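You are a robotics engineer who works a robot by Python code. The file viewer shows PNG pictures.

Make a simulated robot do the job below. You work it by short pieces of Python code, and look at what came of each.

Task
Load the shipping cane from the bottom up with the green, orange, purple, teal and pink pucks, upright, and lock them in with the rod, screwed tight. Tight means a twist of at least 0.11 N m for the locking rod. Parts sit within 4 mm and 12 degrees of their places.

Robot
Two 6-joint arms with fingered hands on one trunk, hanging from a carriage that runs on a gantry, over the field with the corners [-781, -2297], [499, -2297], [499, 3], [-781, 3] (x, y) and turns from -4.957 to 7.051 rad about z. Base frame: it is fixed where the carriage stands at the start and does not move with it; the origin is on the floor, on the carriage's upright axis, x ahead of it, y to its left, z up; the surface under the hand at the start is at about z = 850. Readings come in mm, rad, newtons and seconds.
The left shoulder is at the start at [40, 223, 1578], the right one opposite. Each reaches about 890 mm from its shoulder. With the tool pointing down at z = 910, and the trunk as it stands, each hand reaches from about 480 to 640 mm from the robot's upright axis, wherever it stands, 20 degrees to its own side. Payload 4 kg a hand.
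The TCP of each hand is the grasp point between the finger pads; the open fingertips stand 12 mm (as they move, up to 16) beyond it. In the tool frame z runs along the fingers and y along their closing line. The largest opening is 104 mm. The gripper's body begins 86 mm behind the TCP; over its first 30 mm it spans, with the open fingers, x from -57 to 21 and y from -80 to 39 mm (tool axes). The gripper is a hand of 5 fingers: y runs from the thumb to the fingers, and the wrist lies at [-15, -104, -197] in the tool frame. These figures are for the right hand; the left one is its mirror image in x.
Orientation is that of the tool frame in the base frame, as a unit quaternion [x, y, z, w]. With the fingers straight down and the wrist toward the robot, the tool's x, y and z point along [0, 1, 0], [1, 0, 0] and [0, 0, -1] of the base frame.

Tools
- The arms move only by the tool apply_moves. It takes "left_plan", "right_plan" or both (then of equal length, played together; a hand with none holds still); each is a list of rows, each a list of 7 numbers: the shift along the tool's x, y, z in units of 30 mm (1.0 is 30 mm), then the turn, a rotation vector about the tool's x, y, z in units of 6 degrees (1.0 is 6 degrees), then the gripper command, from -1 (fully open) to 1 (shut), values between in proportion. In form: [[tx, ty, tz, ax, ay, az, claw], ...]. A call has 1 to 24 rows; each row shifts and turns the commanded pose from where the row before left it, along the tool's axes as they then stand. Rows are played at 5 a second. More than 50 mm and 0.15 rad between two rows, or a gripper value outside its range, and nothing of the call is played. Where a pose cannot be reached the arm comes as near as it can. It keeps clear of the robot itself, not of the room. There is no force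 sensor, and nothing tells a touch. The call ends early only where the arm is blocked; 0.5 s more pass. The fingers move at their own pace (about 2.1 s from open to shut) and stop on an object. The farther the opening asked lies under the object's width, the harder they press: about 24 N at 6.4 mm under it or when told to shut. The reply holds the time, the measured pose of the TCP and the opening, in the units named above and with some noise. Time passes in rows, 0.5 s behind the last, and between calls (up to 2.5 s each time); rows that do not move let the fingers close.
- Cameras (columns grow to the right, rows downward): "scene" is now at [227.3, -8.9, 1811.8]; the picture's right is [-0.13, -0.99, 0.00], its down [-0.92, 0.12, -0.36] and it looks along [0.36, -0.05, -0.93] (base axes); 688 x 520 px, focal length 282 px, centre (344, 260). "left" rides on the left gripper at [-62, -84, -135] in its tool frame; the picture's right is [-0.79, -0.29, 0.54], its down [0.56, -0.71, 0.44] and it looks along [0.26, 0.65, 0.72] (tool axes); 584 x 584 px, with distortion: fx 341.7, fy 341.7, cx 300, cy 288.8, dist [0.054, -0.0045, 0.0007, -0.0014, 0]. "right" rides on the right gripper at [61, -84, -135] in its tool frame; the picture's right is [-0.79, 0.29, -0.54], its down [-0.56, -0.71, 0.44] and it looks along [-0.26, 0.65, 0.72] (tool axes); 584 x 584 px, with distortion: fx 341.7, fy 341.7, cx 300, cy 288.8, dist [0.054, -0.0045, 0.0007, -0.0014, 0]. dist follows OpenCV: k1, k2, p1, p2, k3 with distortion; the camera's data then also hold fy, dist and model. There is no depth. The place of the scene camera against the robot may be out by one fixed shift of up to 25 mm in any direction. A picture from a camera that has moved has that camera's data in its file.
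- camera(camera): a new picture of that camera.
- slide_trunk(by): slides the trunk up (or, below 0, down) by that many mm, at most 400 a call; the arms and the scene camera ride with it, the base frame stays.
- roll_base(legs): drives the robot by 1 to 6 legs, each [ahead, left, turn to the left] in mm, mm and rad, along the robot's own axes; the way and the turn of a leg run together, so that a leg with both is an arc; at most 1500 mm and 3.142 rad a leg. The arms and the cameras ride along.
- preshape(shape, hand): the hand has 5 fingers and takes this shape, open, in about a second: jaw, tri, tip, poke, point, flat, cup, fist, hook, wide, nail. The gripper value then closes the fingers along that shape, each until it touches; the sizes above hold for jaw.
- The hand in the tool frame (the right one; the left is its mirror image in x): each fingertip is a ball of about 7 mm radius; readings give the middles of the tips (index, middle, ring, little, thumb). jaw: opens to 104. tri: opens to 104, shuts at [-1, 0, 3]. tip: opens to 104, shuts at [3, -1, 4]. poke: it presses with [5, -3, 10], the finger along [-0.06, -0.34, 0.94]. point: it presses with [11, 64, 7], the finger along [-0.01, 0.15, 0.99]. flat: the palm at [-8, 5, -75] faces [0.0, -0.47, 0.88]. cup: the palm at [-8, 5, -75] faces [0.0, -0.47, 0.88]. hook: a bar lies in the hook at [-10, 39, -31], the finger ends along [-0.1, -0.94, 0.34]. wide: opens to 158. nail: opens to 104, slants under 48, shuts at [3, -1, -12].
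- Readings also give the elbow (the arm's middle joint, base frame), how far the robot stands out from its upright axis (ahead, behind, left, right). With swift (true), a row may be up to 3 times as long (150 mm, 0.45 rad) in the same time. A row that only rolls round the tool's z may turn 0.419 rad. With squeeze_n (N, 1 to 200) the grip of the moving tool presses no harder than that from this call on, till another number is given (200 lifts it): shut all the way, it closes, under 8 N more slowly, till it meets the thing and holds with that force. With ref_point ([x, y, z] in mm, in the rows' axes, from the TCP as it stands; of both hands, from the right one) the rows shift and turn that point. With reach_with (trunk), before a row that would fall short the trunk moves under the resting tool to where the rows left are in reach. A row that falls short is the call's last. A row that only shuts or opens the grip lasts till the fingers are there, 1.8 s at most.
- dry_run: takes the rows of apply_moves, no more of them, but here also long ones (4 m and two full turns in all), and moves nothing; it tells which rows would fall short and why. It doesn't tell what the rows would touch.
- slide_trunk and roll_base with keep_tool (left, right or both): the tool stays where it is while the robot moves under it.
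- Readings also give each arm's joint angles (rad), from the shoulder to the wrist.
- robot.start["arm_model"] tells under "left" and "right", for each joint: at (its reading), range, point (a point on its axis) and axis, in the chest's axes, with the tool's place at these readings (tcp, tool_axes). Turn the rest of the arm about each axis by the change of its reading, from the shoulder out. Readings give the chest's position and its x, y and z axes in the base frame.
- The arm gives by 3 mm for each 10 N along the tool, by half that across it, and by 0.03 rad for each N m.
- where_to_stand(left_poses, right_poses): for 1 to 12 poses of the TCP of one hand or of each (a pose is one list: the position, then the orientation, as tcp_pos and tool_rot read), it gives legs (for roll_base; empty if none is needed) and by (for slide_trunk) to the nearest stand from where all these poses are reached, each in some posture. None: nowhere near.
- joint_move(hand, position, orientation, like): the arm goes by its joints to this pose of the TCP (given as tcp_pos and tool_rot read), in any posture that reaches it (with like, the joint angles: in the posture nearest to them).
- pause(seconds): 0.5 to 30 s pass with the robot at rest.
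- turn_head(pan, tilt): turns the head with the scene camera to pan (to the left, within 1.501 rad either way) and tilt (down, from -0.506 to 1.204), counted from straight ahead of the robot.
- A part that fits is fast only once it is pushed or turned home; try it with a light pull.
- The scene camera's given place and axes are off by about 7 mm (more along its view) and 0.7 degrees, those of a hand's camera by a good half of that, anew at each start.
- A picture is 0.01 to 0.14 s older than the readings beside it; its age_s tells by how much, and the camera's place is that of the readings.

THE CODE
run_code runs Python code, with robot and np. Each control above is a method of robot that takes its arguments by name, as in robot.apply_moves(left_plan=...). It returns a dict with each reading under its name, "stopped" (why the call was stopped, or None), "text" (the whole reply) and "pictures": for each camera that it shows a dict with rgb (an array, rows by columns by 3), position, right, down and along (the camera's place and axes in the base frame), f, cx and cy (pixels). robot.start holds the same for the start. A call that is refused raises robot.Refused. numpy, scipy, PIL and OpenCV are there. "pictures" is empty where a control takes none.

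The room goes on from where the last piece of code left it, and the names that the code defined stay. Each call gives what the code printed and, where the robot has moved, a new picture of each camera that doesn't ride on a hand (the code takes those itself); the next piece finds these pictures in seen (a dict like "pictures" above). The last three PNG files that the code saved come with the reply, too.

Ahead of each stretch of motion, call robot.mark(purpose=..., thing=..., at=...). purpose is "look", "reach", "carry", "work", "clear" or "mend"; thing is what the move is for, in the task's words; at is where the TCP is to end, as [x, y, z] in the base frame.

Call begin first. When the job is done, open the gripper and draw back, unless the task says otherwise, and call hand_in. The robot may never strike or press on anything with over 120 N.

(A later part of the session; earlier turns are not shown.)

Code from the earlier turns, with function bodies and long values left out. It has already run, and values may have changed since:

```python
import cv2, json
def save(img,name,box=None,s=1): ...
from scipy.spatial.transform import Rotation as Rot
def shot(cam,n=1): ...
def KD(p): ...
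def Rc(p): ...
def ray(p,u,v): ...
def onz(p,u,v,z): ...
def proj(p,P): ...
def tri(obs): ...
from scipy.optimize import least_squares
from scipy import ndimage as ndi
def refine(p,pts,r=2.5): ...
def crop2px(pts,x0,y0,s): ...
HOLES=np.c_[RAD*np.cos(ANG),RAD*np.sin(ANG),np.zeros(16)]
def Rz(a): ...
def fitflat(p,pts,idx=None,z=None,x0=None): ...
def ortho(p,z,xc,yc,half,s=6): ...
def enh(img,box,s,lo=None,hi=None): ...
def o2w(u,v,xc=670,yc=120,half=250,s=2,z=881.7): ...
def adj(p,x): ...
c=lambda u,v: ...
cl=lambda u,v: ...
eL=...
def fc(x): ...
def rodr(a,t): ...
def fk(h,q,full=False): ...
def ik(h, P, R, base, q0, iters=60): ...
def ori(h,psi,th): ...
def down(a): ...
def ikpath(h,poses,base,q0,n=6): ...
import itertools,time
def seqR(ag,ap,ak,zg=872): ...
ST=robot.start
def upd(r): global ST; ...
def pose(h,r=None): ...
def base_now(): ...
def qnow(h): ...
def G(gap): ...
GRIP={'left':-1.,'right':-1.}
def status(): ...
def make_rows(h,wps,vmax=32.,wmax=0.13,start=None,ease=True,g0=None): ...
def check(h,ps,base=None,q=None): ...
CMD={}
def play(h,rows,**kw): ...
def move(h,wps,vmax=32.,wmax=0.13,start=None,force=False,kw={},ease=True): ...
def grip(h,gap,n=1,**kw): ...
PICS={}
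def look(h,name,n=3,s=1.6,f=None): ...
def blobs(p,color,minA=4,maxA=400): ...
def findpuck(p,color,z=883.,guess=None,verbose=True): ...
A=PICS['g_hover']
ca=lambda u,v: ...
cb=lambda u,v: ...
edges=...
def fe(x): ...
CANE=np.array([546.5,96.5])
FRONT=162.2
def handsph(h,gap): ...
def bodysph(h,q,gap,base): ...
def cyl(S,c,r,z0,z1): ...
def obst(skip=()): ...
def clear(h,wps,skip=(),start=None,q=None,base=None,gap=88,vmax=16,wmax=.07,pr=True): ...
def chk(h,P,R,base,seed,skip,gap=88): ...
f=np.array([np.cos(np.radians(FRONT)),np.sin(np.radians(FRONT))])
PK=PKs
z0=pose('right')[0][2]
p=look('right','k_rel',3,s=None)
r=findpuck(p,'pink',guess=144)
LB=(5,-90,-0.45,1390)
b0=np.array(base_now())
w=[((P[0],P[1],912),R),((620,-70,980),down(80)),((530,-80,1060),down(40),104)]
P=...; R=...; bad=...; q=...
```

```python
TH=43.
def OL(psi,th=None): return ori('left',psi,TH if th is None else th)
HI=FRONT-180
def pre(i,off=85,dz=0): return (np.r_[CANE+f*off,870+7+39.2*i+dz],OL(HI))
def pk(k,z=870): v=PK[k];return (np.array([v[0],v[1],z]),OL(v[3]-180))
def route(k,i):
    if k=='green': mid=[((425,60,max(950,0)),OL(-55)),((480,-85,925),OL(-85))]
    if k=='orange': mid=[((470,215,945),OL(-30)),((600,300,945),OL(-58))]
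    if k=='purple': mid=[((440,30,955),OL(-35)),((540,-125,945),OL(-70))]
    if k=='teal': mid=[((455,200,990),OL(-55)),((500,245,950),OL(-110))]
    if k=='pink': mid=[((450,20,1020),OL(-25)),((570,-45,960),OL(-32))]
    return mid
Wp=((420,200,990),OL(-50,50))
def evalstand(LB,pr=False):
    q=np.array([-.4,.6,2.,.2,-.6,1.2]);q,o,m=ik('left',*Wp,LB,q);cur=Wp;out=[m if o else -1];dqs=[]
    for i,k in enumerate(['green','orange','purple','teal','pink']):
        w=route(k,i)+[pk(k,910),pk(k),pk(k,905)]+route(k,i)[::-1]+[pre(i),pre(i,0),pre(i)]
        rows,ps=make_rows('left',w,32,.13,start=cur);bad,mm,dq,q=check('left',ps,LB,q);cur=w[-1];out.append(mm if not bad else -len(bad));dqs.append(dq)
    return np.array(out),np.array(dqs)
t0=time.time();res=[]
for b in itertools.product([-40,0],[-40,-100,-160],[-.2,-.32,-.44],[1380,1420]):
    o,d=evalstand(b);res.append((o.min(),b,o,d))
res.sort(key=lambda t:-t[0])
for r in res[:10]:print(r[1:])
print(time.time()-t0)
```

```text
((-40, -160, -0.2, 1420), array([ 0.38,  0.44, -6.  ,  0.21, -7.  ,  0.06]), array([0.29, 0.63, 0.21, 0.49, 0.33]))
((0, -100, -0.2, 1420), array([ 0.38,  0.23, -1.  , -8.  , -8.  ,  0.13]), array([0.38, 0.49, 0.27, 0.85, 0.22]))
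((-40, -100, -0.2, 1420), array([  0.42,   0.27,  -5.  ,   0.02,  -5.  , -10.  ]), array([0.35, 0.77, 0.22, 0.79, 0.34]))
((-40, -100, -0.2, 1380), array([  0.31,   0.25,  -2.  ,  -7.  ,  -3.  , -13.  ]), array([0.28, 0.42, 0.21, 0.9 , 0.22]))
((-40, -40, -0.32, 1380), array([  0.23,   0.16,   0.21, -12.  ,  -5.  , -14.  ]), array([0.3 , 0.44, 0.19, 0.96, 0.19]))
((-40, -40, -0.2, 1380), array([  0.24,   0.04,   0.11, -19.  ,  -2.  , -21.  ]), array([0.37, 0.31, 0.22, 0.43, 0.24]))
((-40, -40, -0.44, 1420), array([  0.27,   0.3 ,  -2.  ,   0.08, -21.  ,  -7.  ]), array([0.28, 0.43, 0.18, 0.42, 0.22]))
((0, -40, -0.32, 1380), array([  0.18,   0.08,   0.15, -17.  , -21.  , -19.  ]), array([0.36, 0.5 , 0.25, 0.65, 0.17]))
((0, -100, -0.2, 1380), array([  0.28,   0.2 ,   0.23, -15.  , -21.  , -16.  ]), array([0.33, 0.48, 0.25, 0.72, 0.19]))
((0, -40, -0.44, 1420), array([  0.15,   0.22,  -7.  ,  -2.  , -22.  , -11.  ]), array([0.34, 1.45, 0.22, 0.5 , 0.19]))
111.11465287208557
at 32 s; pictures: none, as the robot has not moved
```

```python
def trace(LB,ks,every=3):
    q=np.array([-.4,.6,2.,.2,-.6,1.2]);q,o,m=ik('left',*Wp,LB,q);cur=Wp
    for i,k in enumerate(['green','orange','purple','teal','pink']):
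        w=route(k,i)+[pk(k,910),pk(k),pk(k,905)]+route(k,i)[::-1]+[pre(i),pre(i,0),pre(i)]
        rows,ps=make_rows('left',w,32,.13,start=cur);cur=w[-1]
        for j,(P,R) in enumerate(ps):
            q,o,m=ik('left',P,R,LB,q)
            if k in ks and (j%every==0 or not o) and j<len(ps)*.55: print(k,j,P.round(),round(np.degrees(np.arctan2(R[1,2],R[0,2]))),q,o,round(m,2))
trace((-20,-100,-.3,1400),['orange','purple','teal','pink'])
```

```text
orange 0 [466. 137. 890.] -19 [-0.41  0.05  1.72 -0.96 -0.76  2.4 ] True 0.45
orange 3 [470. 212. 945.] -29 [-0.59  0.46  1.92 -0.61 -0.74  2.39] True 0.57
orange 6 [532. 278. 945.] -46 [-0.57  0.85  1.61 -0.53 -0.28  2.6 ] True 0.4
orange 9 [629. 293. 942.] -61 [-0.13  0.85  1.41  1.1  -0.35  0.79] True 1.02
orange 12 [689. 264. 887.] -70 [ 0.42  0.67  0.73  1.59 -0.65 -0.17] True 0.69
orange 15 [668. 275. 927.] -66 [ 0.12  0.76  1.18  1.33 -0.5   0.38] True 1.15
purple 0 [458. 108. 925.] -20 [-0.42 -0.06  1.85 -0.95 -0.8   2.22] True 0.34
purple 3 [440.  23. 955.] -37 [-0.46 -0.3   2.   -0.77 -0.62  1.67] True 0.1
purple 6 [483. -61. 952.] -55 [-0.27 -0.34  1.93 -0.37 -0.65  1.1 ] True 0.06
purple 9 [ 550. -136.  943.] -71 [ 0.   -0.26  1.71 -0.03 -0.73  0.79] True 0.14
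purple 12 [ 613. -186.  903.] -80 [ 0.26 -0.19  1.3   0.17 -0.61  0.63] True 0.21
purple 15 [ 603. -179.  921.] -77 [ 0.2  -0.22  1.41  0.07 -0.65  0.71] True 0.18
purple 18 [ 526. -110.  947.] -66 [-0.1  -0.29  1.81 -0.14 -0.72  0.88] True 0.11
teal 0 [463. 132. 961.] -21 [-0.44  0.02  1.99 -0.79 -0.89  2.11] True 0.42
teal 3 [456. 182. 986.] -43 [-0.72  0.64  2.07 -0.5  -0.65  2.33] True 0.44
teal 5 [455. 204. 990.] -58 [-1.05  1.36  1.86 -1.09 -0.55  3.  ] False 0.0
teal 6 [457. 212. 988.] -65 [-1.12  1.56  1.75 -1.38 -0.56  3.  ] False 0.0
teal 7 [461. 221. 985.] -73 [-1.04  1.63  1.63 -1.66 -0.48  3.  ] False 0.0
teal 8 [467. 228. 980.] -80 [-0.92  1.66  1.55 -2.15 -0.41  3.  ] False 0.0
teal 9 [474. 235. 974.] -87 [-0.93  1.75  1.51 -2.34 -0.5   3.  ] False 0.0
teal 10 [482. 240. 967.] -95 [-1.14  1.94  1.37 -2.2  -0.76  3.  ] False 0.0
teal 11 [490. 244. 959.] -102 [-1.15  2.04  1.3  -2.23 -0.83  3.  ] False 0.0
teal 12 [499. 245. 951.] -109 [-1.15  2.13  1.23 -2.27 -0.91  3.  ] False 0.0
teal 13 [513. 241. 940.] -116 [-1.15  2.22  1.15 -2.31 -0.98  3.  ] False 0.0
teal 14 [529. 234. 922.] -124 [-1.15  2.32  1.07 -2.34 -1.05  3.  ] False 0.0
teal 15 [532. 233. 896.] -128 [-1.15  2.36  1.02 -2.36 -1.08  3.  ] False 0.0
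teal 16 [532. 233. 871.] -128 [-1.15  2.38  1.02 -2.34 -1.04  3.  ] False 0.0
teal 17 [532. 233. 905.] -128 [-1.15  2.36  1.02 -2.37 -1.08  3.  ] False 0.0
teal 18 [523. 237. 928.] -121 [-1.15  2.28  1.1  -2.32 -1.02  3.  ] False 0.0
teal 19 [506. 244. 945.] -113 [-1.15  2.18  1.18 -2.29 -0.95  3.  ] False 0.0
teal 20 [495. 245. 955.] -106 [-1.15  2.09  1.26 -2.25 -0.88  3.  ] False 0.0
teal 21 [487. 242. 963.] -99 [-1.15  2.    1.33 -2.21 -0.8   3.  ] False 0.0
pink 0 [ 460.  104. 1002.] -19 [-0.39 -0.15  2.1  -0.85 -0.97  1.94] True 0.25
pink 2 [ 450.   40. 1018.] -23 [-0.37 -0.4   2.12 -0.95 -0.83  1.72] False 0.0
pink 3 [ 450.   18. 1020.] -25 [-0.37 -0.4   2.1  -0.98 -0.78  1.65] False 0.0
pink 4 [ 462.   -2. 1014.] -27 [-0.33 -0.4   2.05 -1.   -0.76  1.65] False 0.0
pink 5 [ 487.  -20. 1002.] -28 [-0.25 -0.4   1.94 -1.01 -0.77  1.71] False 0.0
pink 6 [519. -35. 985.] -30 [-0.16 -0.4   1.81 -1.   -0.78  1.79] False 0.0
pink 9 [619. -44. 943.] -33 [ 0.11 -0.2   1.42 -0.91 -0.74  1.94] True 0.2
pink 12 [670. -41. 877.] -35 [ 0.27 -0.09  0.97 -1.07 -0.54  2.28] True 0.31
pink 15 [642. -43. 932.] -34 [ 0.17 -0.16  1.31 -0.91 -0.71  1.99] True 0.24
at 32 s; pictures: none, as the robot has not moved
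```

```python
def route(k,i):
    if k=='green': mid=[((440,40,930),OL(-52)),((490,-85,920),OL(-83))]
    if k=='orange': mid=[((500,205,935),OL(-35)),((600,270,935),OL(-62))]
    if k=='purple': mid=[((455,45,925),OL(-42)),((530,-100,925),OL(-72))]
    if k=='teal': mid=[((490,185,945),OL(-38)),((530,228,925),OL(-75))]
    if k=='pink': mid=[((462,75,950),OL(-32)),((500,-15,920),OL(-42)),((580,-35,915),OL(-40))]
    return mid
Wp=((430,200,970),OL(-45,50))
t0=time.time();res=[]
for b in itertools.product([-40,0],[-60,-110],[-.28,-.36,-.44],[1385,1410]):
    o,d=evalstand(b);res.append((o.min(),b,o,d))
res.sort(key=lambda t:-t[0])
for r in res[:10]:print(r[1:])
print(time.time()-t0)
```

```text
((0, -60, -0.28, 1410), array([0.36, 0.13, 0.22, 0.05, 0.12, 0.04]), array([0.41, 0.46, 0.28, 0.49, 0.2 ]))
((-40, -60, -0.28, 1385), array([ 0.34,  0.17,  0.24,  0.09, -1.  ,  0.06]), array([0.31, 0.41, 0.24, 0.4 , 0.19]))
((0, -60, -0.36, 1385), array([ 0.28,  0.17,  0.26,  0.09, -1.  ,  0.06]), array([0.35, 0.74, 0.24, 0.46, 0.15]))
((0, -60, -0.36, 1410), array([ 0.32,  0.2 ,  0.28,  0.12, -1.  ,  0.1 ]), array([0.37, 0.73, 0.26, 0.39, 0.18]))
((-40, -60, -0.36, 1385), array([ 0.34,  0.25,  0.31,  0.17, -2.  ,  0.13]), array([0.29, 0.56, 0.21, 0.97, 0.17]))
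((-40, -60, -0.36, 1410), array([ 0.42,  0.27,  0.32,  0.19, -2.  ,  0.17]), array([0.31, 0.57, 0.22, 0.59, 0.2 ]))
((0, -110, -0.28, 1385), array([ 0.22,  0.3 ,  0.34,  0.16, -2.  ,  0.13]), array([0.32, 0.66, 0.25, 0.94, 0.16]))
((-40, -60, -0.28, 1410), array([ 0.42,  0.19, -2.  ,  0.12, -3.  ,  0.1 ]), array([0.34, 0.97, 0.25, 0.41, 0.24]))
((-40, -110, -0.28, 1385), array([ 0.39,  0.36, -1.  ,  0.21, -4.  ,  0.19]), array([0.27, 0.53, 0.22, 0.71, 0.18]))
((0, -60, -0.28, 1385), array([ 0.28,  0.1 ,  0.19,  0.01,  0.08, -4.  ]), array([0.36, 0.44, 0.28, 0.48, 0.17]))
37.198140382766724
at 32 s; pictures: none, as the robot has not moved
```

```python
LB=(-15,-65,-0.34,1405)
pr_=PICS['k_rel']
for P,R in [((420,240,975),OL(-55,48)),((410,230,940),OL(-55,48)),((420,220,930),OL(-60,48)),((400,240,920),OL(-55,48))]:
    q,e,res,bad,mm=clear('left',[(P,R)],gap=104);o_=[]
    for t in np.linspace(0,1,9):
        b=b0+(np.array([*LB[:3],b0[3]])-b0)*t;q,o,m=ik('left',P,R,b,q);o_.append(round(m,2) if o else -1)
    q,o,m=ik('left',P,R,LB,q);print(P,np.array(o_),q,o,round(m,2),proj(pr_,P)*1.6)
```

```text
n 17 bad 0 margin 0.06 q [-0.23 -0.34  2.    0.28 -1.03  0.2 ] {}
(420, 240, 975) [0.06 0.18 0.3  0.43 0.44 0.44 0.48 0.39 0.03] [-1.15  1.29  1.97 -0.98 -0.71  3.  ] False 0.0 [[ 547.27 -277.78]]
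n 18 bad 0 margin 0.08 q [-0.26 -0.33  1.92  0.33 -0.92  0.15] {}
(410, 230, 940) [0.08 0.18 0.29 0.4  0.51 0.53 0.55 0.45 0.14] [-0.95  0.85  1.89 -0.95 -0.43  2.89] True 0.11 [[ 480.29 -199.26]]
n 19 bad 0 margin 0.10 q [-0.22 -0.31  1.86  0.39 -0.95  0.08] {}
(420, 220, 930) [0.1  0.2  0.3  0.42 0.53 0.57 0.59 0.5  0.06] [-0.88  0.83  1.83 -0.97 -0.31  2.85] True 0.15 [[ 472.81 -160.01]]
n 18 bad 0 margin 0.14 q [-0.27 -0.26  1.88  0.39 -0.87  0.15] {}
(400, 240, 920) [ 0.14  0.24  0.34  0.44  0.55  0.59  0.54  0.44 -1.  ] [-0.94  0.83  1.81 -1.12 -0.38  3.  ] False 0.0 [[ 456.58 -159.  ]]
at 32 s; pictures: none, as the robot has not moved
```

```python
def tilt(a,t): 
    R=down(a);return R@Rot.from_euler('x',-t,degrees=True).as_matrix()
print(tilt(0,25)[:,2])
b0=np.array(base_now())
def rel2w(b,x,y,z): return np.r_[Rz(b[2])[:2,:2]@[x,y]+b[:2],z]
P,R=pose('right')
wr=[((P[0],P[1],912),R),((640,-70,945),tilt(100,10)),(rel2w(b0,450,-310,975),tilt(93,25),104)]
qr,er,*_=clear('right',wr,gap=84)
wl=[(rel2w(b0,350,190,985),OL(-45+np.degrees(b0[2]),52))]
ql,el,*_=clear('left',wl,gap=104);print(wl[0][0],wr[-1][0])
# ride check
for h,q in (('left',ql),('right',qr)):
    res={}
    for t in np.linspace(0,1,15):
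        b=b0+(np.array([*LB[:3],b0[3]])-b0)*t;S,_=bodysph(h,q,104,b)
        for k,v in obst().items(): res[k]=min(res.get(k,999),round(float(cyl(S,*v).min())))
    S,_=bodysph(h,q,104,LB);print(h,res,{k:round(float(cyl(S,*v).min())) for k,v in obst().items() if cyl(S,*v).min()<80})
def camat(h,P,R):
    p=dict(PICS['R0'] if h=='right' else PICS['L0']);P0,R0_=pose(h,robot.start);D=R@R0_.T
    p['position']=P+D@(p['position']-P0)
    for k in ['right','down','along']: p[k]=D@p[k]
    return p
Pc,Rc_=fk('right',qr);cam=camat('right',Rz(LB[2])@Pc+[LB[0],LB[1],LB[3]],Rz(LB[2])@Rc_)
print(cam['position'],proj(cam,[[524,-117,880],[546,96,860],[546,96,1050],[378,-3,947],[524,103,1270]])*1.6)
```

```text
[ 0.42  0.   -0.91]
n 12 bad 0 margin 0.43 q [ 0.07  0.64  1.55  1.68 -1.3  -1.35] {'tray': (32.5, 0, 21), 'table': (15.8, 0, 20), 'pink': (5.2, 0, 20)}
n 16 bad 1 margin 0.00 q [-0.58 -0.4   2.21 -0.17 -0.72  0.7 ] {}
[296.46 312.56 985.  ] [ 585.6  -107.43  975.  ]
left {'cane': 69, 'handle': 139, 'hook': 255, 'rod': 307, 'wheel': 320, 'tray': 308, 'table': 122, 'green': 156, 'orange': 265, 'purple': 249, 'teal': 129, 'pink': 224} {}
right {'cane': 106, 'handle': 139, 'hook': 239, 'rod': 267, 'wheel': 46, 'tray': 109, 'table': 91, 'green': 69, 'orange': 310, 'purple': 57, 'teal': 272, 'pink': 114} {}
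[ 173.56 -570.69 1024.6 ] [[ 396.27  294.15]
 [ 332.09  219.49]
 [ 417.92   70.24]
 [ 257.33   90.29]
 [ 533.07 -193.2 ]]
at 32 s; pictures: none, as the robot has not moved
```

```python
def move2(wl,wr,vmax=32.,wmax=.13):
    a,pa=make_rows('left',wl,vmax,wmax);b,pb=make_rows('right',wr,vmax,wmax)
    k=1.
    while len(a)<len(b)-1:
        k*=.95;a,pa=make_rows('left',wl,vmax*k,wmax*k)
    k=1.
    while len(b)<len(a)-1:
        k*=.95;b,pb=make_rows('right',wr,vmax*k,wmax*k)
    ca_,cb_=check('left',pa),check('right',pb);assert not ca_[0] and not cb_[0],(ca_,cb_)
    while len(a)<len(b): a.append([0,0,0,0,0,0,a[-1][6]])
    while len(b)<len(a): b.append([0,0,0,0,0,0,b[-1][6]])
    assert len(a)<=24
    upd(robot.apply_moves(left_plan=a,right_plan=b));GRIP['left']=a[-1][6];GRIP['right']=b[-1][6];CMD['left']=pa[-1];CMD['right']=pb[-1]
wl=[(rel2w(b0,355,220,985),OL(-55+np.degrees(b0[2]),52),90)]
ql,el,res,bad,mm=clear('left',wl,gap=104);assert bad==0 and mm>.05
robot.mark(purpose='clear',thing='pink puck',at=list(wr[-1][0]))
upd(robot.preshape(shape='tri',hand='left'))
move2(wl,wr);status()
b=base_now();d=Rz(-b[2])[:2,:2]@(np.array(LB[:2])-b[:2]);th=LB[2]-b[2]
# arc: body-frame twist that ends at d
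V=np.array([[np.sin(th),-(1-np.cos(th))],[1-np.cos(th),np.sin(th)]])/th
leg=[*np.linalg.solve(V,d),th];print(d,leg)
robot.mark(purpose='reach',thing='green puck',at=[524,-117,870])
upd(robot.roll_base(legs=[[float(x) for x in leg]]));status()
upd(robot.slide_trunk(by=-38));status()
pl=look('left','L_wait',3);pr_=look('right','R_park',4)
```

```text
n 14 bad 0 margin 0.27 q [-0.55 -0.09  2.24  0.06 -0.8   0.74] {}
left [287.7 342.4 984.9] z [0.526, -0.321, -0.787] yhead 58.5 gap 92.8 q [-0.56 -0.09  2.24  0.06 -0.8   0.74]
right [ 582.8 -105.4  976. ] z [-0.021, 0.42, -0.907] yhead 93.2 gap 100.8 q [ 0.07  0.64  1.56  1.68 -1.3  -1.35]
base [  50.     -0.      0.41 1443.2 ] t 35.1
[-85.37 -34.09] [np.float64(-68.67356890655923), np.float64(-64.31516206149794), np.float64(-0.7455220548536408)]
left [393.7  20.2 986.2] z [0.161, -0.596, -0.787] yhead 15.2 gap 90.3 q [-0.56 -0.09  2.24  0.07 -0.8   0.74]
right [ 303.3 -508.6  976.1] z [0.27, 0.32, -0.908] yhead 50.2 gap 100.8 q [ 0.07  0.64  1.56  1.68 -1.3  -1.35]
base [ -14.    -65.4    -0.35 1443.3 ] t 37.5
left [394.   21.2 947.3] z [0.161, -0.595, -0.788] yhead 15.1 gap 90.3 q [-0.56 -0.09  2.24  0.07 -0.8   0.74]
right [ 304.3 -510.   939. ] z [0.268, 0.323, -0.908] yhead 50.2 gap 100.8 q [ 0.07  0.64  1.56  1.68 -1.3  -1.34]
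base [ -14.3   -65.8    -0.35 1404.3 ] t 38.4
at 38 s; pictures: scene, l.png, r.png
```

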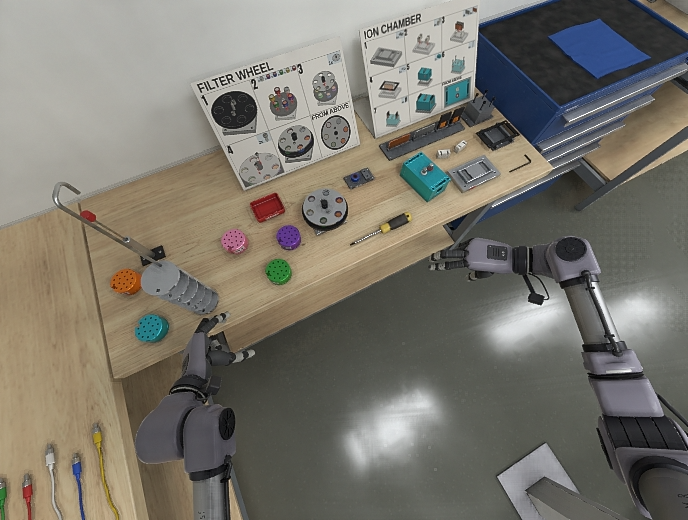

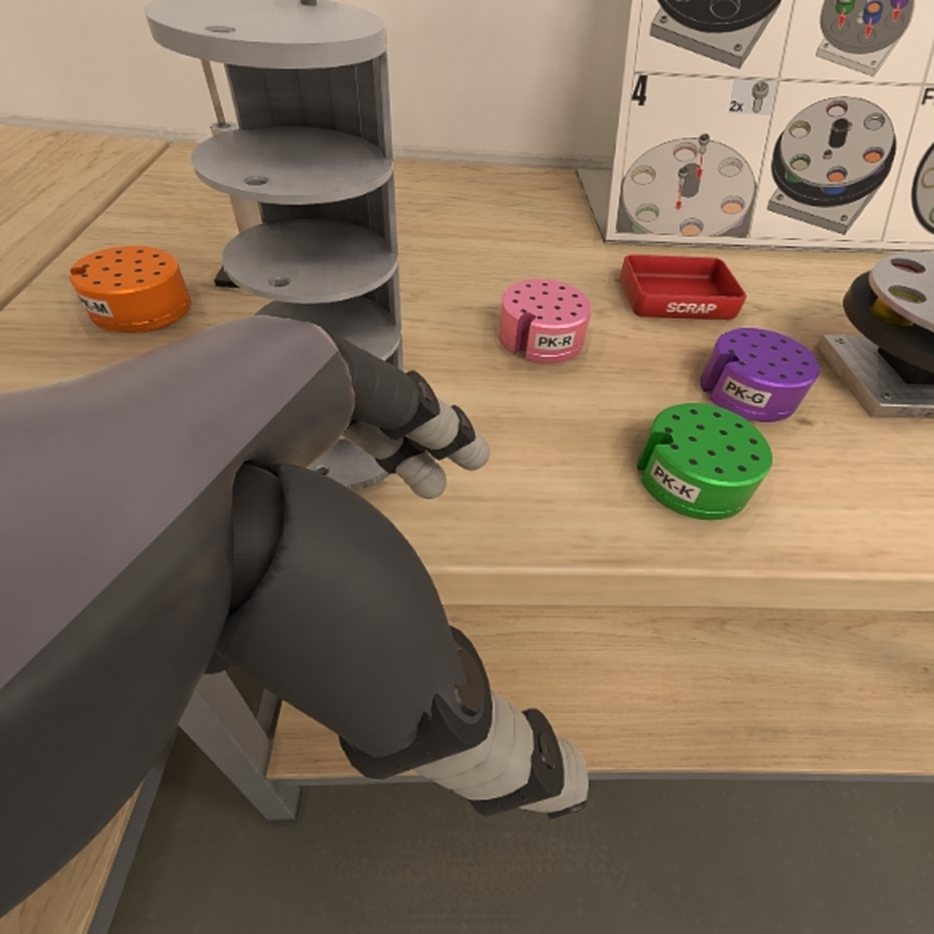

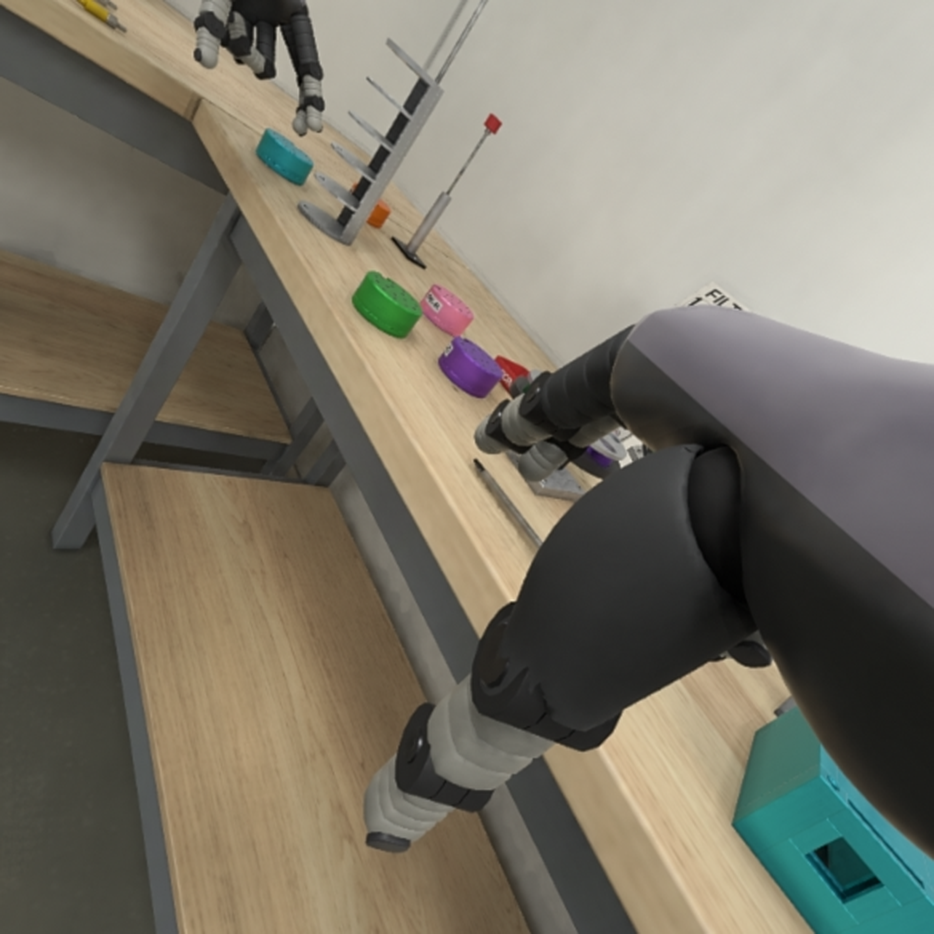

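```python
def overlay(p,box,s,pts=(),circ=(),lines=(),lo=None,hi=None):
    im=enh(p['rgb'],box,s,lo,hi) if lo is not None else cv2.resize(p['rgb'][box[1]:box[3],box[0]:box[2]],None,fx=s,fy=s,interpolation=cv2.INTER_CUBIC)
    im=np.ascontiguousarray(im);T=lambda uv:tuple(int(round(x*16)) for x in (uv-np.array(box[:2])+.5)*s-.5)
    for X in pts: cv2.circle(im,T(proj(p,X)[0]),40,(255,255,0),-1,cv2.LINE_AA,4)
    for S in circ:
        d=(S[:3]-p['position'])@p['along'];cv2.circle(im,T(proj(p,S[:3])[0]),int(S[3]/d*p['f']*s*16),(0,255,0),1,cv2.LINE_AA,4)
    for Ln in lines:
        for uv in proj(p,Ln): cv2.circle(im,T(uv),16,(0,255,0),-1,cv2.LINE_AA,4)
    return im
P,R=pose('left');print(ST['left_fingertips']);T=np.array(ST['left_fingertips'])@R.T+P
pr_=look('right','R_park',10,s=None)
save(overlay(pr_,(105,0,225,100),9,pts=T,lo=0,hi=200),'a.png')
S3=shot('scene',8);save(enh(S3['rgb'],(420,225,560,315),8,0,170),'b.png')
save(enh(S3['rgb'],(165,300,265,400),9,0,170),'c.png')
Pr,Rr=pose('right')
for nm,uv in [('tip',(487,450)),('dip',(497,425)),('pip',(533,385)),('mcp',(625,360))]:
    k=PICS['k_hover'];Pk,Rk=k['pose'];o=Rk.T@(k['position']-Pk);d=Rk.T@ray(k,uv[0]/1.6,uv[1]/1.6);print(nm,o+d*((10 if nm=='tip' else 17)-o[0])/d[0])
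for uv in [(750,655)]:
    k=PICS['k_hover'];Pk,Rk=k['pose'];o=Rk.T@(k['position']-Pk);d=Rk.T@ray(k,uv[0]/1.6,uv[1]/1.6);print('ring?',[o+d*(x-o[0])/d[0] for x in (-22,-28,-45)])
```

```text
[[-10.1, 51.9, 4.1], [10.3, 53.3, 4.1], [25.1, -7.0, -54.9], [42.7, -10.0, -62.2], [-0.2, -52.8, 2.4]]
tip [10.   50.    5.88]
dip [ 17.   43.8 -13.3]
pip [ 17.    50.5  -30.47]
mcp [ 17.   20.2 -75.3]
ring? [array([-22.  , -30.61, -75.35]), array([-28.  , -26.69, -70.99]), array([-45.  , -15.57, -58.64])]
at 38 s; pictures: a.png, b.png, c.png
```

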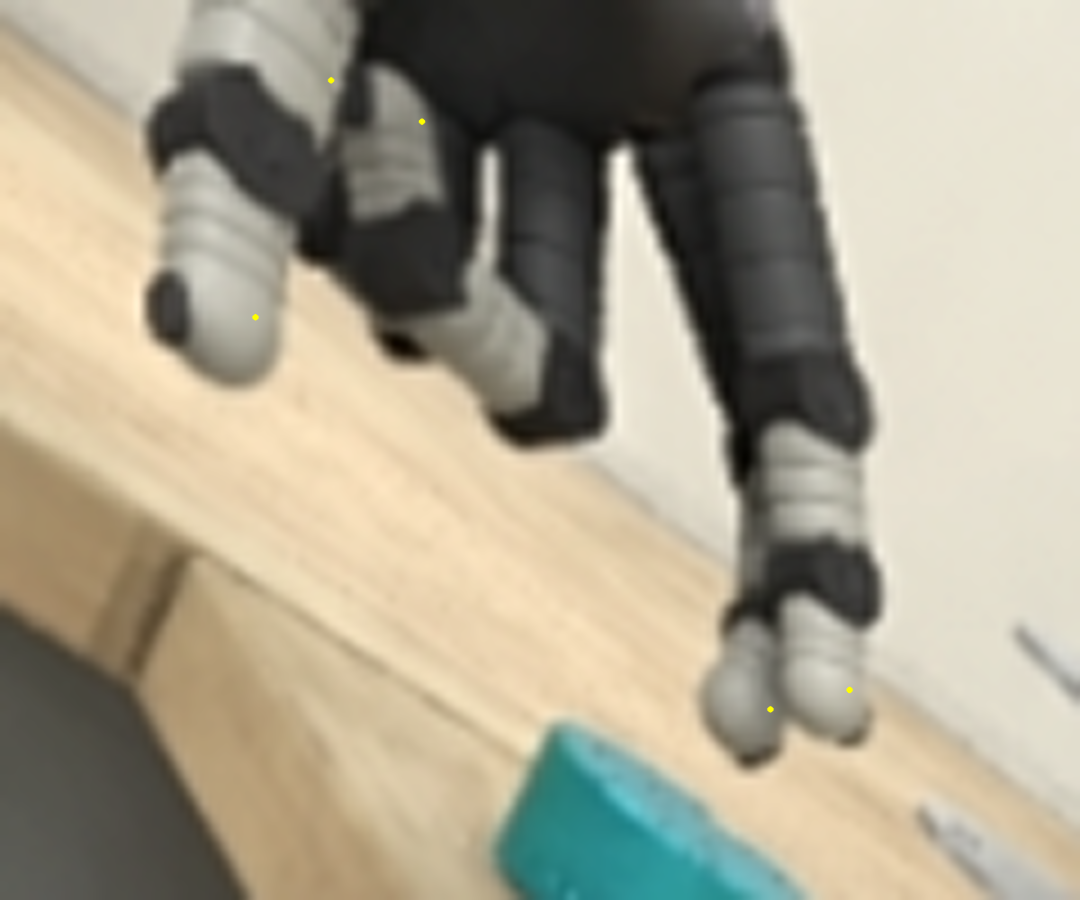

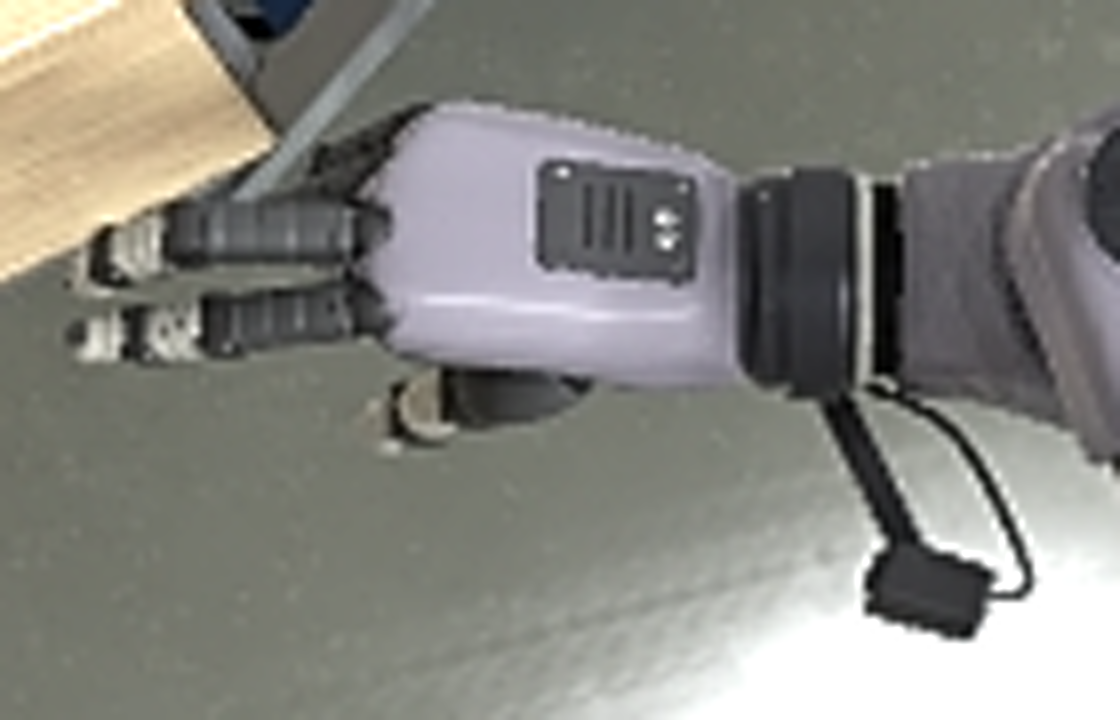

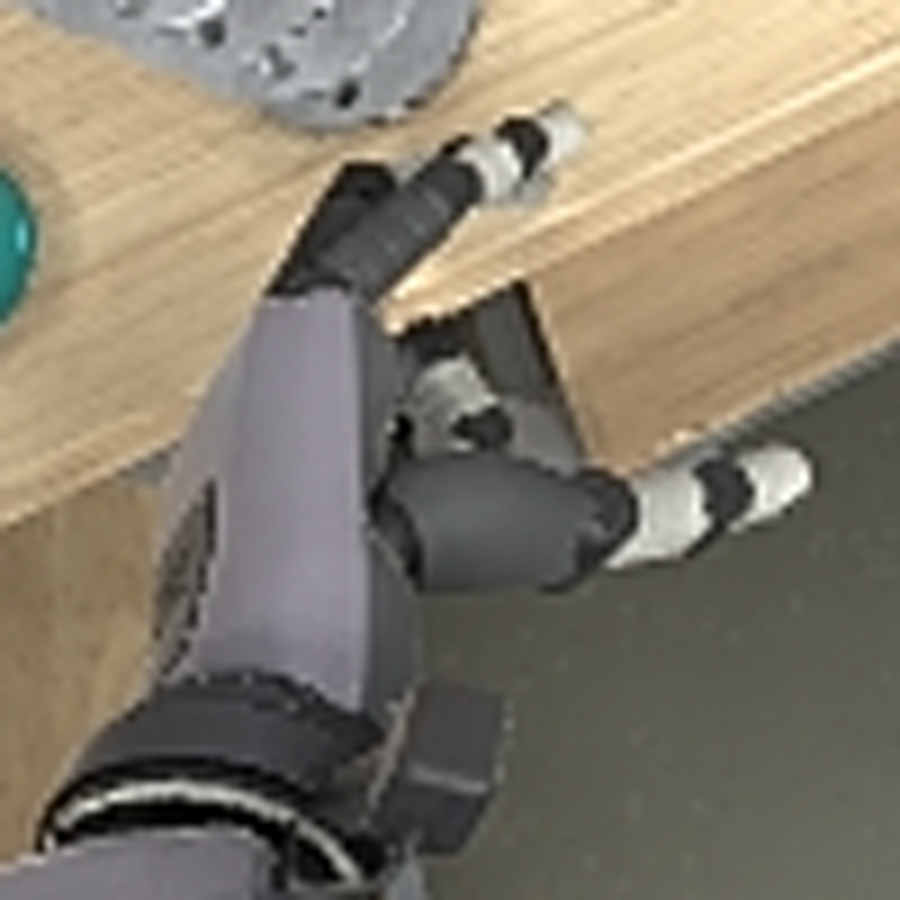

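```python
c9=lambda u,v:crop2px([(u,v)],105,0,9)[0]
off=np.mean([proj(pr_,T[i])[0]-c9(*q) for i,q in [(0,(826,690)),(1,(748,706)),(4,(228,325))]],0);print(off)
def inplane(uv,x):
    o=R.T@(pr_['position']-P);d=R.T@ray(pr_,*(c9(*uv)+off));return o+d*(x-o[0])/d[0]
for nm,uv,x in [('ringPIP',(555,390),28),('ringDIP',(410,265),26),('ringtip',(395,115),25),('litPIP',(415,305),46),('litDIP',(335,215),44),('idxDIP',(822,580),-10),('idxPIP',(805,410),-10),('idxMCP',(740,90),-10),('thIP',(240,130),-2),('ringlow',(525,445),28),('litlow',(398,360),46)]:
    X=inplane(uv,x);print(nm,X)
for k in ['green','purple','pink','orange']:
    r=findpuck(pl,k,guess=PK[k][3])
save(enh(pl['rgb'],(80,0,270,320),4,20,220),'a.png')
```

```text
[ 2.67 -0.22]
ringPIP [ 28.    26.06 -35.24]
ringDIP [ 26.    -3.68 -36.92]
ringtip [ 25.    -7.54 -55.65]
litPIP [ 46.    12.73 -43.69]
litDIP [ 44.    -3.78 -47.17]
idxDIP [-10.    50.29 -12.7 ]
idxPIP [-10.    45.08 -36.32]
idxMCP [-10.    29.04 -74.5 ]
thIP [ -2.   -52.9  -21.29]
ringlow [ 28.    20.34 -23.84]
litlow [ 46.     9.68 -33.76]
green n 14 fixed z [ 522.92 -115.    883.     88.85] rms 0.29 free z [ 525.95 -117.13  880.09   88.91] rms 0.12
purple n 12 fixed z [ 607.08 -180.26  883.     99.86] rms 0.30 free z [ 611.42 -183.4   879.96   99.86] rms 0.18
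pink n 11 fixed z [667.22 -38.41 883.   144.63] rms 0.14 free z [669.69 -38.94 881.56 144.6 ] rms 0.11
orange n 8 fixed z [685.58 262.52 883.   110.46] rms 0.13 free z [685.79 262.64 882.89 110.46] rms 0.13
at 38 s; pictures: a.png
```

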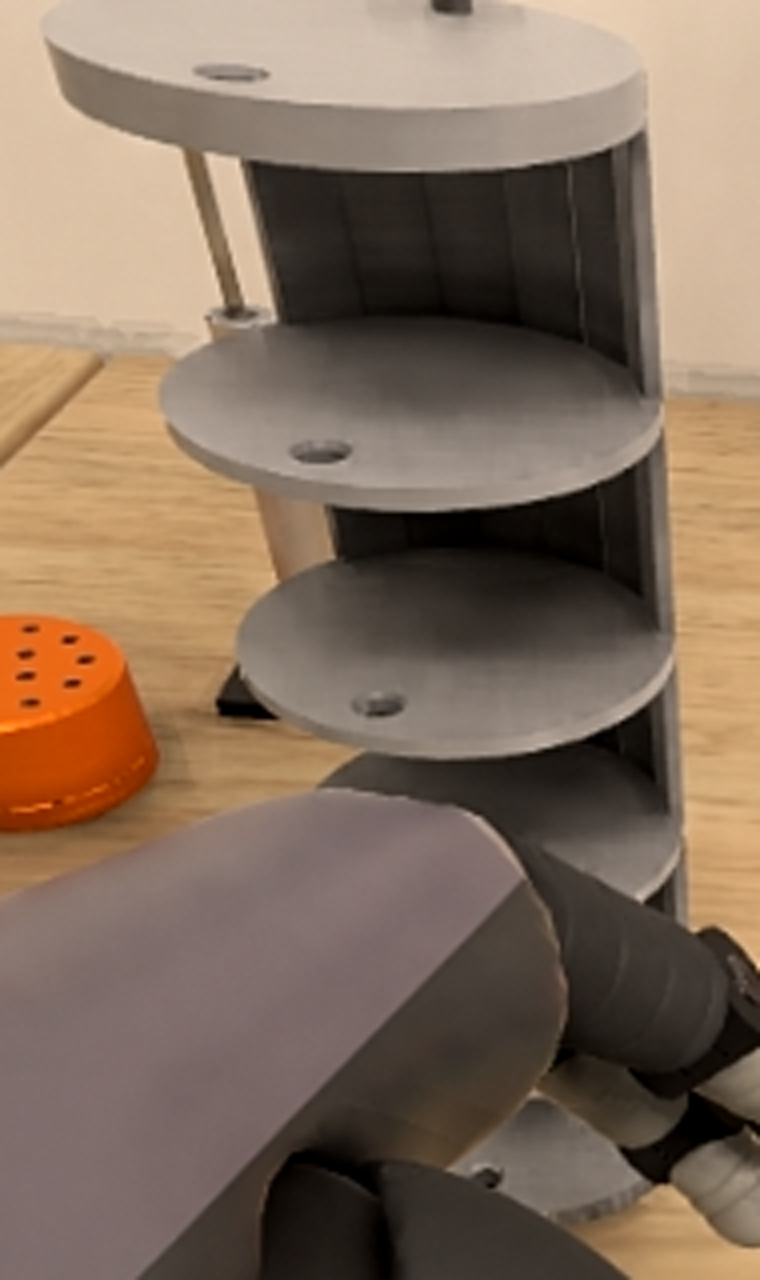

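```python
import io,contextlib
OBS=[]  # (picname, objkey, idx, uv)
OBJ={'green0':[536.7,-64.2,87.8],'green':[525,-117,89],'purple0':[642.5,-66.7,-19.3],'purple':[612,-185,100],'pink0':[774,7,59.5],'pink':[670,-41,144.7],'orange':[689,263.7,109.6],'teal':[532.4,232.6,51.9]}
def addobs(pn,key):
    col=key.rstrip('0123456789')
    try: r=findpuck(cal(PICS[pn]) if 'HE' in globals() else PICS[pn],col,guess=OBJ[key][2],verbose=False)
    except Exception as ex: r=None
    if r is None or len(r[1])<5 or np.linalg.norm(r[0][:2]-OBJ[key][:2])>15: print('skip',pn,key);return
    OBS.append((pn,key,r[1],r[2]))
for pn,ks in {'R0':['purple0','pink0'],'R1':['purple0','pink0'],'g_hover':['pink0'],'g_hover2':['green','purple0','pink0'],'p_hover':['purple0','pink0'],'p_grip':['pink0'],'p_set':['green'],'p_rel':['green','purple'],'k_hover':['pink0'],'k_rel':['pink'],'L0':['pink0','orange','teal'],'L_wait':['green','purple','pink','orange']}.items():
    for k in ks: addobs(pn,k)
def camadj(p,x,y=None):
    q=dict(p);C=Rc(p);q['position']=p['position']+C.T@x[:3];C2=Rot.from_rotvec(x[3:6]).as_matrix().T@C
    if y is not None:
        q['position']=q['position']+y[:3];C2=C2@Rot.from_rotvec(y[3:]).as_matrix().T
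    q['right'],q['down'],q['along']=C2;return q
def fastproj(p,P):
    Q=(np.atleast_2d(P)-p['position'])@Rc(p).T;x=Q[:,0]/Q[:,2];y=Q[:,1]/Q[:,2];k1,k2,p1,p2,k3=p.get('dist',np.zeros(5));r2=x*x+y*y;c=1+k1*r2+k2*r2*r2+k3*r2**3
    return np.c_[p['f']*(x*c+2*p1*x*y+p2*(r2+2*x*x))+p['cx'],p.get('fy',p['f'])*(y*c+p1*(r2+2*y*y)+2*p2*x*y)+p['cy']]
def bundle(sp=0.5,sr=0.0015):
    global HE,ZT,PERR,SCALE
    pns=sorted({o[0] for o in OBS});ks=sorted({o[1] for o in OBS})
    def un(x): return {'left':x[:6],'right':x[6:12]},x[12],x[13],{k:x[14+3*i:17+3*i] for i,k in enumerate(ks)},{n:x[14+3*len(ks)+6*i:20+3*len(ks)+6*i] for i,n in enumerate(pns)}
    def F(x):
        he,z,sc,ob,pe=un(x);r=[]
        cams={n:camadj(PICS[n],he[PICS[n]['cam']],pe[n]) for n in pns}
        for pn,k,idx,uv in OBS:
            o=ob[k];r.append((fastproj(cams[pn],sc*HOLES[idx]@rodr([0,0,1],np.radians(o[2])).T+[o[0],o[1],z])-uv).ravel()/0.15)
        for h in he: r+= [he[h][:3]/3,he[h][3:]/0.006]
        for n in pns: r+=[pe[n][:3]/sp,pe[n][3:]/sr]
        return np.concatenate(r)
    x0=np.r_[np.zeros(12),883,1,np.concatenate([OBJ[k] for k in ks]),np.zeros(6*len(pns))]
    s=least_squares(F,x0,loss='soft_l1',x_scale='jac');HE,ZT,SCALE,ob,PERR=un(s.x)
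    sd=np.sqrt(np.diag(np.linalg.inv(s.jac.T@s.jac)))
    for j,h in enumerate(HE): print(h,HE[h][:3],np.degrees(HE[h][3:]),'+-',sd[6*j:6*j+3],np.degrees(sd[6*j+3:6*j+6]))
    print('ztop %.2f +- %.2f scale %.4f'%(ZT,sd[12],SCALE),'rms',np.sqrt(np.mean(s.fun**2)))
    for k in ks: OBJ[k]=list(ob[k]);print(' ',k,ob[k])
    print('pose corr rms',np.std([PERR[n][:3] for n in pns],0),np.degrees(np.std([PERR[n][3:] for n in pns],0)))
def cal(p,name=None): return camadj(p,HE[p['cam']],PERR.get(name))
bundle()
for n in PERR: print(n,PERR[n][:3],np.degrees(PERR[n][3:]))
```

```text
left [-0.07 -4.82 -1.3 ] [-0.53  0.29 -0.13] +- [0.96 1.5  1.23] [0.1  0.1  0.11]
right [-0.26 -0.91  1.72] [-0.05  0.33  0.08] +- [1.   0.85 1.18] [0.08 0.07 0.1 ]
ztop 883.14 +- 1.82 scale 0.9981 rms 0.44901785115407117
  green [ 526.42 -118.33   88.92]
  orange [686.73 260.83 109.97]
  pink [670.14 -40.39 144.52]
  pink0 [774.69   5.23  59.47]
  purple [ 610.94 -184.23  100.08]
  purple0 [644.42 -67.45 -19.54]
  teal [530.85 229.05  52.17]
pose corr rms [0.43 0.39 0.49] [0.03 0.02 0.07]
L0 [-0.07 -0.03 -0.15] [-0.03  0.03  0.02]
L_wait [0.06 0.13 0.18] [ 0.02 -0.01 -0.  ]
R0 [-0.12  0.32  0.06] [ 0.01 -0.   -0.05]
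R1 [-0.92  0.48 -0.02] [0.03 0.02 0.14]
g_hover [ 0.1  -0.95  0.05] [-0.03 -0.03 -0.05]
g_hover2 [ 0.32 -0.55  0.6 ] [-0.06  0.02 -0.02]
k_hover [ 0.23  0.46 -0.58] [-0.01 -0.    0.07]
k_rel [ 0.56 -0.14 -0.08] [-0.   -0.02 -0.01]
p_grip [-0.1   0.01  0.27] [ 0.03 -0.04 -0.03]
p_hover [ 0.15 -0.04 -0.45] [ 0.02  0.01 -0.15]
p_rel [-0.93 -0.14  1.19] [0.05 0.04 0.07]
p_set [-0.01  0.06 -0.7 ] [-0.04 -0.02  0.02]
at 38 s; pictures: none, as the robot has not moved
```

```python
CM=dict(x=547.5,y=95.,z0=854.5,pitch=39.25,R=38.25,th=3.,topth=8.,front=162.,rh=28.,base=6.)
def levels(m):
    L=[('s0t',m['z0']),('s0b',m['z0']-m['base'])]
    for i in range(1,5): L+=[('s%dt'%i,m['z0']+i*m['pitch']),('s%db'%i,m['z0']+i*m['pitch']-m['th'])]
    L+=[('s5b',m['z0']+5*m['pitch']-m['th']),('s5t',m['z0']+5*m['pitch']-m['th']+m['topth'])]
    return dict(L)
def circ(x,y,z,r,a0=0,a1=360,n=90):
    t=np.radians(np.linspace(a0,a1,n));return np.c_[x+r*np.cos(t),y+r*np.sin(t),np.full(n,z)]
def canelines(m):
    L=levels(m);o=[circ(m['x'],m['y'],z,m['R'],m['front']-114,m['front']+114,60) for z in L.values()]
    hx,hy=m['x']+m['rh']*np.cos(np.radians(m['front'])),m['y']+m['rh']*np.sin(np.radians(m['front']))
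    return o+[circ(hx,hy,z,4,n=14) for k,z in L.items() if k[2]=='t']
# hand-picked edge points
cw=lambda pts:crop2px(pts,80,0,4)
EDG=[]
for k,pts in edges.items():
    for p_,q in pts: EDG.append(('g_hover' if p_ is A else 'g_hover2',k,np.array([ca(*u) if p_ is A else cb(*u) for u in q])))
EDG+=[('L_wait','s5t',cw([(45,35),(100,70),(200,93),(300,103),(400,106),(500,103),(580,92),(635,70),(620,40),(550,13),(80,8)])),
('L_wait','s5b',cw([(80,108),(150,142),(250,162),(400,172),(500,167),(600,150)])),
('L_wait','s4t',cw([(161,395),(200,348),(260,327),(185,440),(250,468),(350,487),(450,489),(550,472),(630,442)])),
('L_wait','s4b',cw([(200,466),(280,494),(400,510),(500,505),(600,478)])),
('L_wait','s3t',cw([(237,645),(270,590),(320,564),(260,688),(330,722),(420,740),(520,737),(600,712),(650,680)])),
('L_wait','s3b',cw([(290,720),(370,748),(460,758),(560,745),(630,713)])),
('L0','s5t',eL)]
HOL=[('L_wait','s5t',cw([(232,72)])[0]),('L_wait','s4t',cw([(320,451)])[0]),('L_wait','s3t',cw([(378,704)])[0]),('L_wait','s0t',cw([(486,1178)])[0]),('k_set','s0t',np.array([400.5,161])/1.6-.19),('k_set','s1t',np.array([440.5,85.5])/1.6-.19)]
def snap(p,m,k,uv,w=1.6):
    g=ndi.gaussian_filter(p['rgb'].astype(float),(0.5,0.5,0));out=[];z=levels(m)[k]
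    for u in uv:
        X=onz(p,*u,z);a=np.arctan2(X[1]-m['y'],X[0]-m['x']);t=fastproj(p,circ(m['x'],m['y'],z,m['R'],np.degrees(a)-1,np.degrees(a)+1,2));t=t[1]-t[0];t/=np.linalg.norm(t);n=np.array([-t[1],t[0]])
        s=np.arange(-w-.5,w+.51,.1);Q=u+s[:,None,None]*n+np.arange(-2,2.1,1)[None,:,None]*t
        prof=np.stack([ndi.map_coordinates(g[...,c],[Q[...,1],Q[...,0]],order=3,prefilter=True).mean(1) for c in range(3)],1) if False else np.stack([cv2.remap(g[...,c].astype(np.float32),Q[...,0].astype(np.float32),Q[...,1].astype(np.float32),cv2.INTER_CUBIC).mean(1) for c in range(3)],1)
        d=np.linalg.norm(prof[10:]-prof[:-10],axis=1);j=d.argmax()
        if 0<j<len(d)-1 and d[j]>4: out.append(u+n*s[j+5])
    return np.array(out)
def edgeres(p,m,k,uv):
    C=fastproj(p,circ(m['x'],m['y'],levels(m)[k],m['R'],0,360,361));r=[]
    for u in uv:
        j=min(np.linalg.norm(C-u,axis=1).argmin(),359);t=C[j+1]-C[j];t/=np.linalg.norm(t);r.append(t[0]*(u-C[j])[1]-t[1]*(u-C[j])[0])
    return np.array(r)
def holeP(m,k): return np.array([m['x']+m['rh']*np.cos(np.radians(m['front'])),m['y']+m['rh']*np.sin(np.radians(m['front'])),levels(m)[k]])
EDG=[(n,k,snap(cal(PICS[n],n),CM,k,uv,1.0)) for n,k,uv in EDG]
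def fitcane(names,free,m0=None):
    m0=dict(m0 or CM);cams={n:cal(PICS[n],n) for n in names}
    def F(x):
        m={**m0,**dict(zip(free,x))}
        return np.concatenate([edgeres(cams[n],m,k,uv) for n,k,uv in EDG if n in names and len(uv)]+[fastproj(cams[n],holeP(m,k))[0]-uv for n,k,uv in HOL if n in names])
    s=least_squares(F,[m0[k] for k in free],loss='soft_l1',f_scale=.3);print(names,{k:round(v,2) for k,v in zip(free,s.x.tolist())},'rms %.2f'%np.sqrt(np.mean(s.fun**2)));return {**m0,**dict(zip(free,s.x))}
fitcane(['g_hover','g_hover2'],['x','y','z0','pitch','R','th','base'])
fitcane(['L_wait'],['x','y','z0','R','th','topth','front','rh'])
CM=fitcane(['L_wait','g_hover','g_hover2','L0','k_set'],list(CM))
save(overlay(cal(pl,'L_wait'),(80,0,270,320),4,lines=canelines(CM)),'a.png')
```

```text
['g_hover', 'g_hover2'] {'x': 547.94, 'y': 94.47, 'z0': 855.31, 'pitch': 39.05, 'R': 37.32, 'th': 3.04, 'base': 6.22} rms 0.20
['L_wait'] {'x': 549.71, 'y': 94.51, 'z0': 854.2, 'R': 37.68, 'th': 3.06, 'topth': 6.0, 'front': 161.5, 'rh': 28.32} rms 0.42
['L_wait', 'g_hover', 'g_hover2', 'L0', 'k_set'] {'x': 547.57, 'y': 93.94, 'z0': 856.19, 'pitch': 38.93, 'R': 37.27, 'th': 3.08, 'topth': 5.98, 'front': 161.35, 'rh': 28.15, 'base': 6.24} rms 0.37
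at 38 s; pictures: a.png
```

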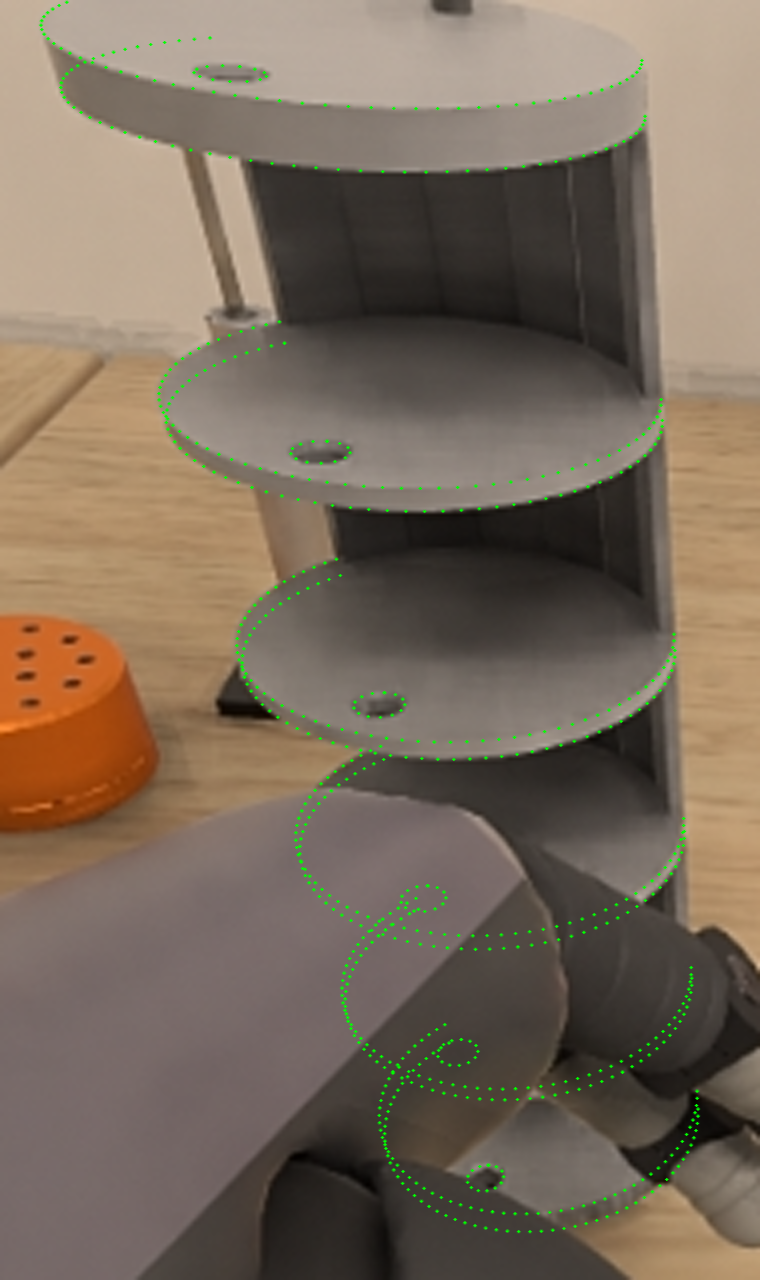

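```python
CANE=np.array([CM['x'],CM['y']]);FRONT=161.4;HI=FRONT-180;f=np.array([np.cos(np.radians(FRONT)),np.sin(np.radians(FRONT))])
for k in ['green','orange','purple','teal','pink']: PK[k]=[*OBJ[k][:2],883,OBJ[k][2]]
def handsph(h,gap):
    y=37.2+(gap-56)*0.43 if gap>56 else 7+gap*.54;S=[]
    def chain(pts,n=3):
        for a,b in zip(pts[:-1],pts[1:]):
            for t in np.arange(n)/n: S.append(np.array(a)*(1-t)+np.array(b)*t)
        S.append(np.array(pts[-1],float))
    chain([(9.5,y,4,7),(10,y*.85+7,-13,8.5),(10,y*.5+20,-36,10),(10,27,-75,12)])
    chain([(-9.8,y,4,7),(-10,y*.85+9,-13,8.5),(-10,y*.55+26,-34,10),(-10,30,-78,12)])
    chain([(0,-y,3,8),(2,-y*.85-9,-21,10),(4,-y*.55-24,-48,14),(3,-42,-90,21)])
    chain([(-26,-7,-57,7),(-26,-4,-37,8.5),(-28,26,-35,10),(-29,28,-78,12)])
    chain([(-42,-9,-64,7),(-44,-4,-47,8.5),(-46,14,-43,9.5),(-47,22,-80,11)])
    for x in (3,-18,-39): chain([(x,15,-88,18),(x*.8-3,-30,-116,20)])
    chain([(-15,-55,-132,32),(-15,-104,-197,36)])
    S.append(np.array([66,-92,-143,24.]))
    S=np.array(S)
    if h=='left': S[:,0]*=-1
    return S
def hd(psi): return np.array([np.cos(np.radians(psi)),np.sin(np.radians(psi)),0])
def grasp(k,back=0,up=0):
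    v=PK[k];psi=v[3]-180;return (np.array([v[0],v[1],870.+up])-hd(psi)*(2.5+back),OL(psi))
w=[((480,-62,922),OL(-86,46)),(*grasp('green',15,30),88)]
q,e,*_=clear('left',w,gap=90);clear('left',[grasp('green')],start=e,q=q,gap=88)
move('left',w)
p=look('left','Lg_hover',3);findpuck(cal(p),'green',guess=89)
for k in ['green','purple','pink']: addobs('Lg_hover',k)
bundle()
```

```text
n 13 bad 0 margin 0.29 q [-0.03 -0.04  1.69  0.5  -0.78  0.4 ] {'cane': (31.5, 8, 58), 'table': (34.1, 12, 10), 'green': (14.6, 11, 10)}
n 4 bad 0 margin 0.33 q [-0.01 -0.07  1.57  0.52 -0.7   0.34] {'table': (4.1, 3, 10), 'green': (5.4, 3, 34), 'purple': (26.9, 3, 0)}
left 7 rows; at [ 524.9 -103.   901.7] err [-1.85 -2.16  1.7 ] rot err deg [ 0.07 -0.11 -0.19] gap 88.5 margin 0.3
green n 13 fixed z [ 526.75 -118.77  883.     89.03] rms 0.13 free z [ 526.48 -118.5   883.55   89.01] rms 0.06
few blobs 0
skip Lg_hover pink
left [-0.09 -4.51 -1.27] [-0.46  0.28 -0.1 ] +- [0.71 1.31 0.98] [0.08 0.08 0.09]
right [-0.12 -1.05  1.45] [-0.05  0.33  0.08] +- [0.94 0.74 1.04] [0.07 0.07 0.08]
ztop 883.46 +- 1.66 scale 0.9982 rms 0.4418328083297155
  green [ 526.37 -118.3    88.93]
  orange [686.93 260.85 109.95]
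  pink [670.23 -40.45 144.51]
  pink0 [774.69   5.24  59.46]
  purple [ 610.91 -184.24  100.08]
  purple0 [644.39 -67.43 -19.55]
  teal [531.02 229.21  52.13]
pose corr rms [0.43 0.36 0.49] [0.03 0.03 0.07]
at 40 s; pictures: scene, l.png
```

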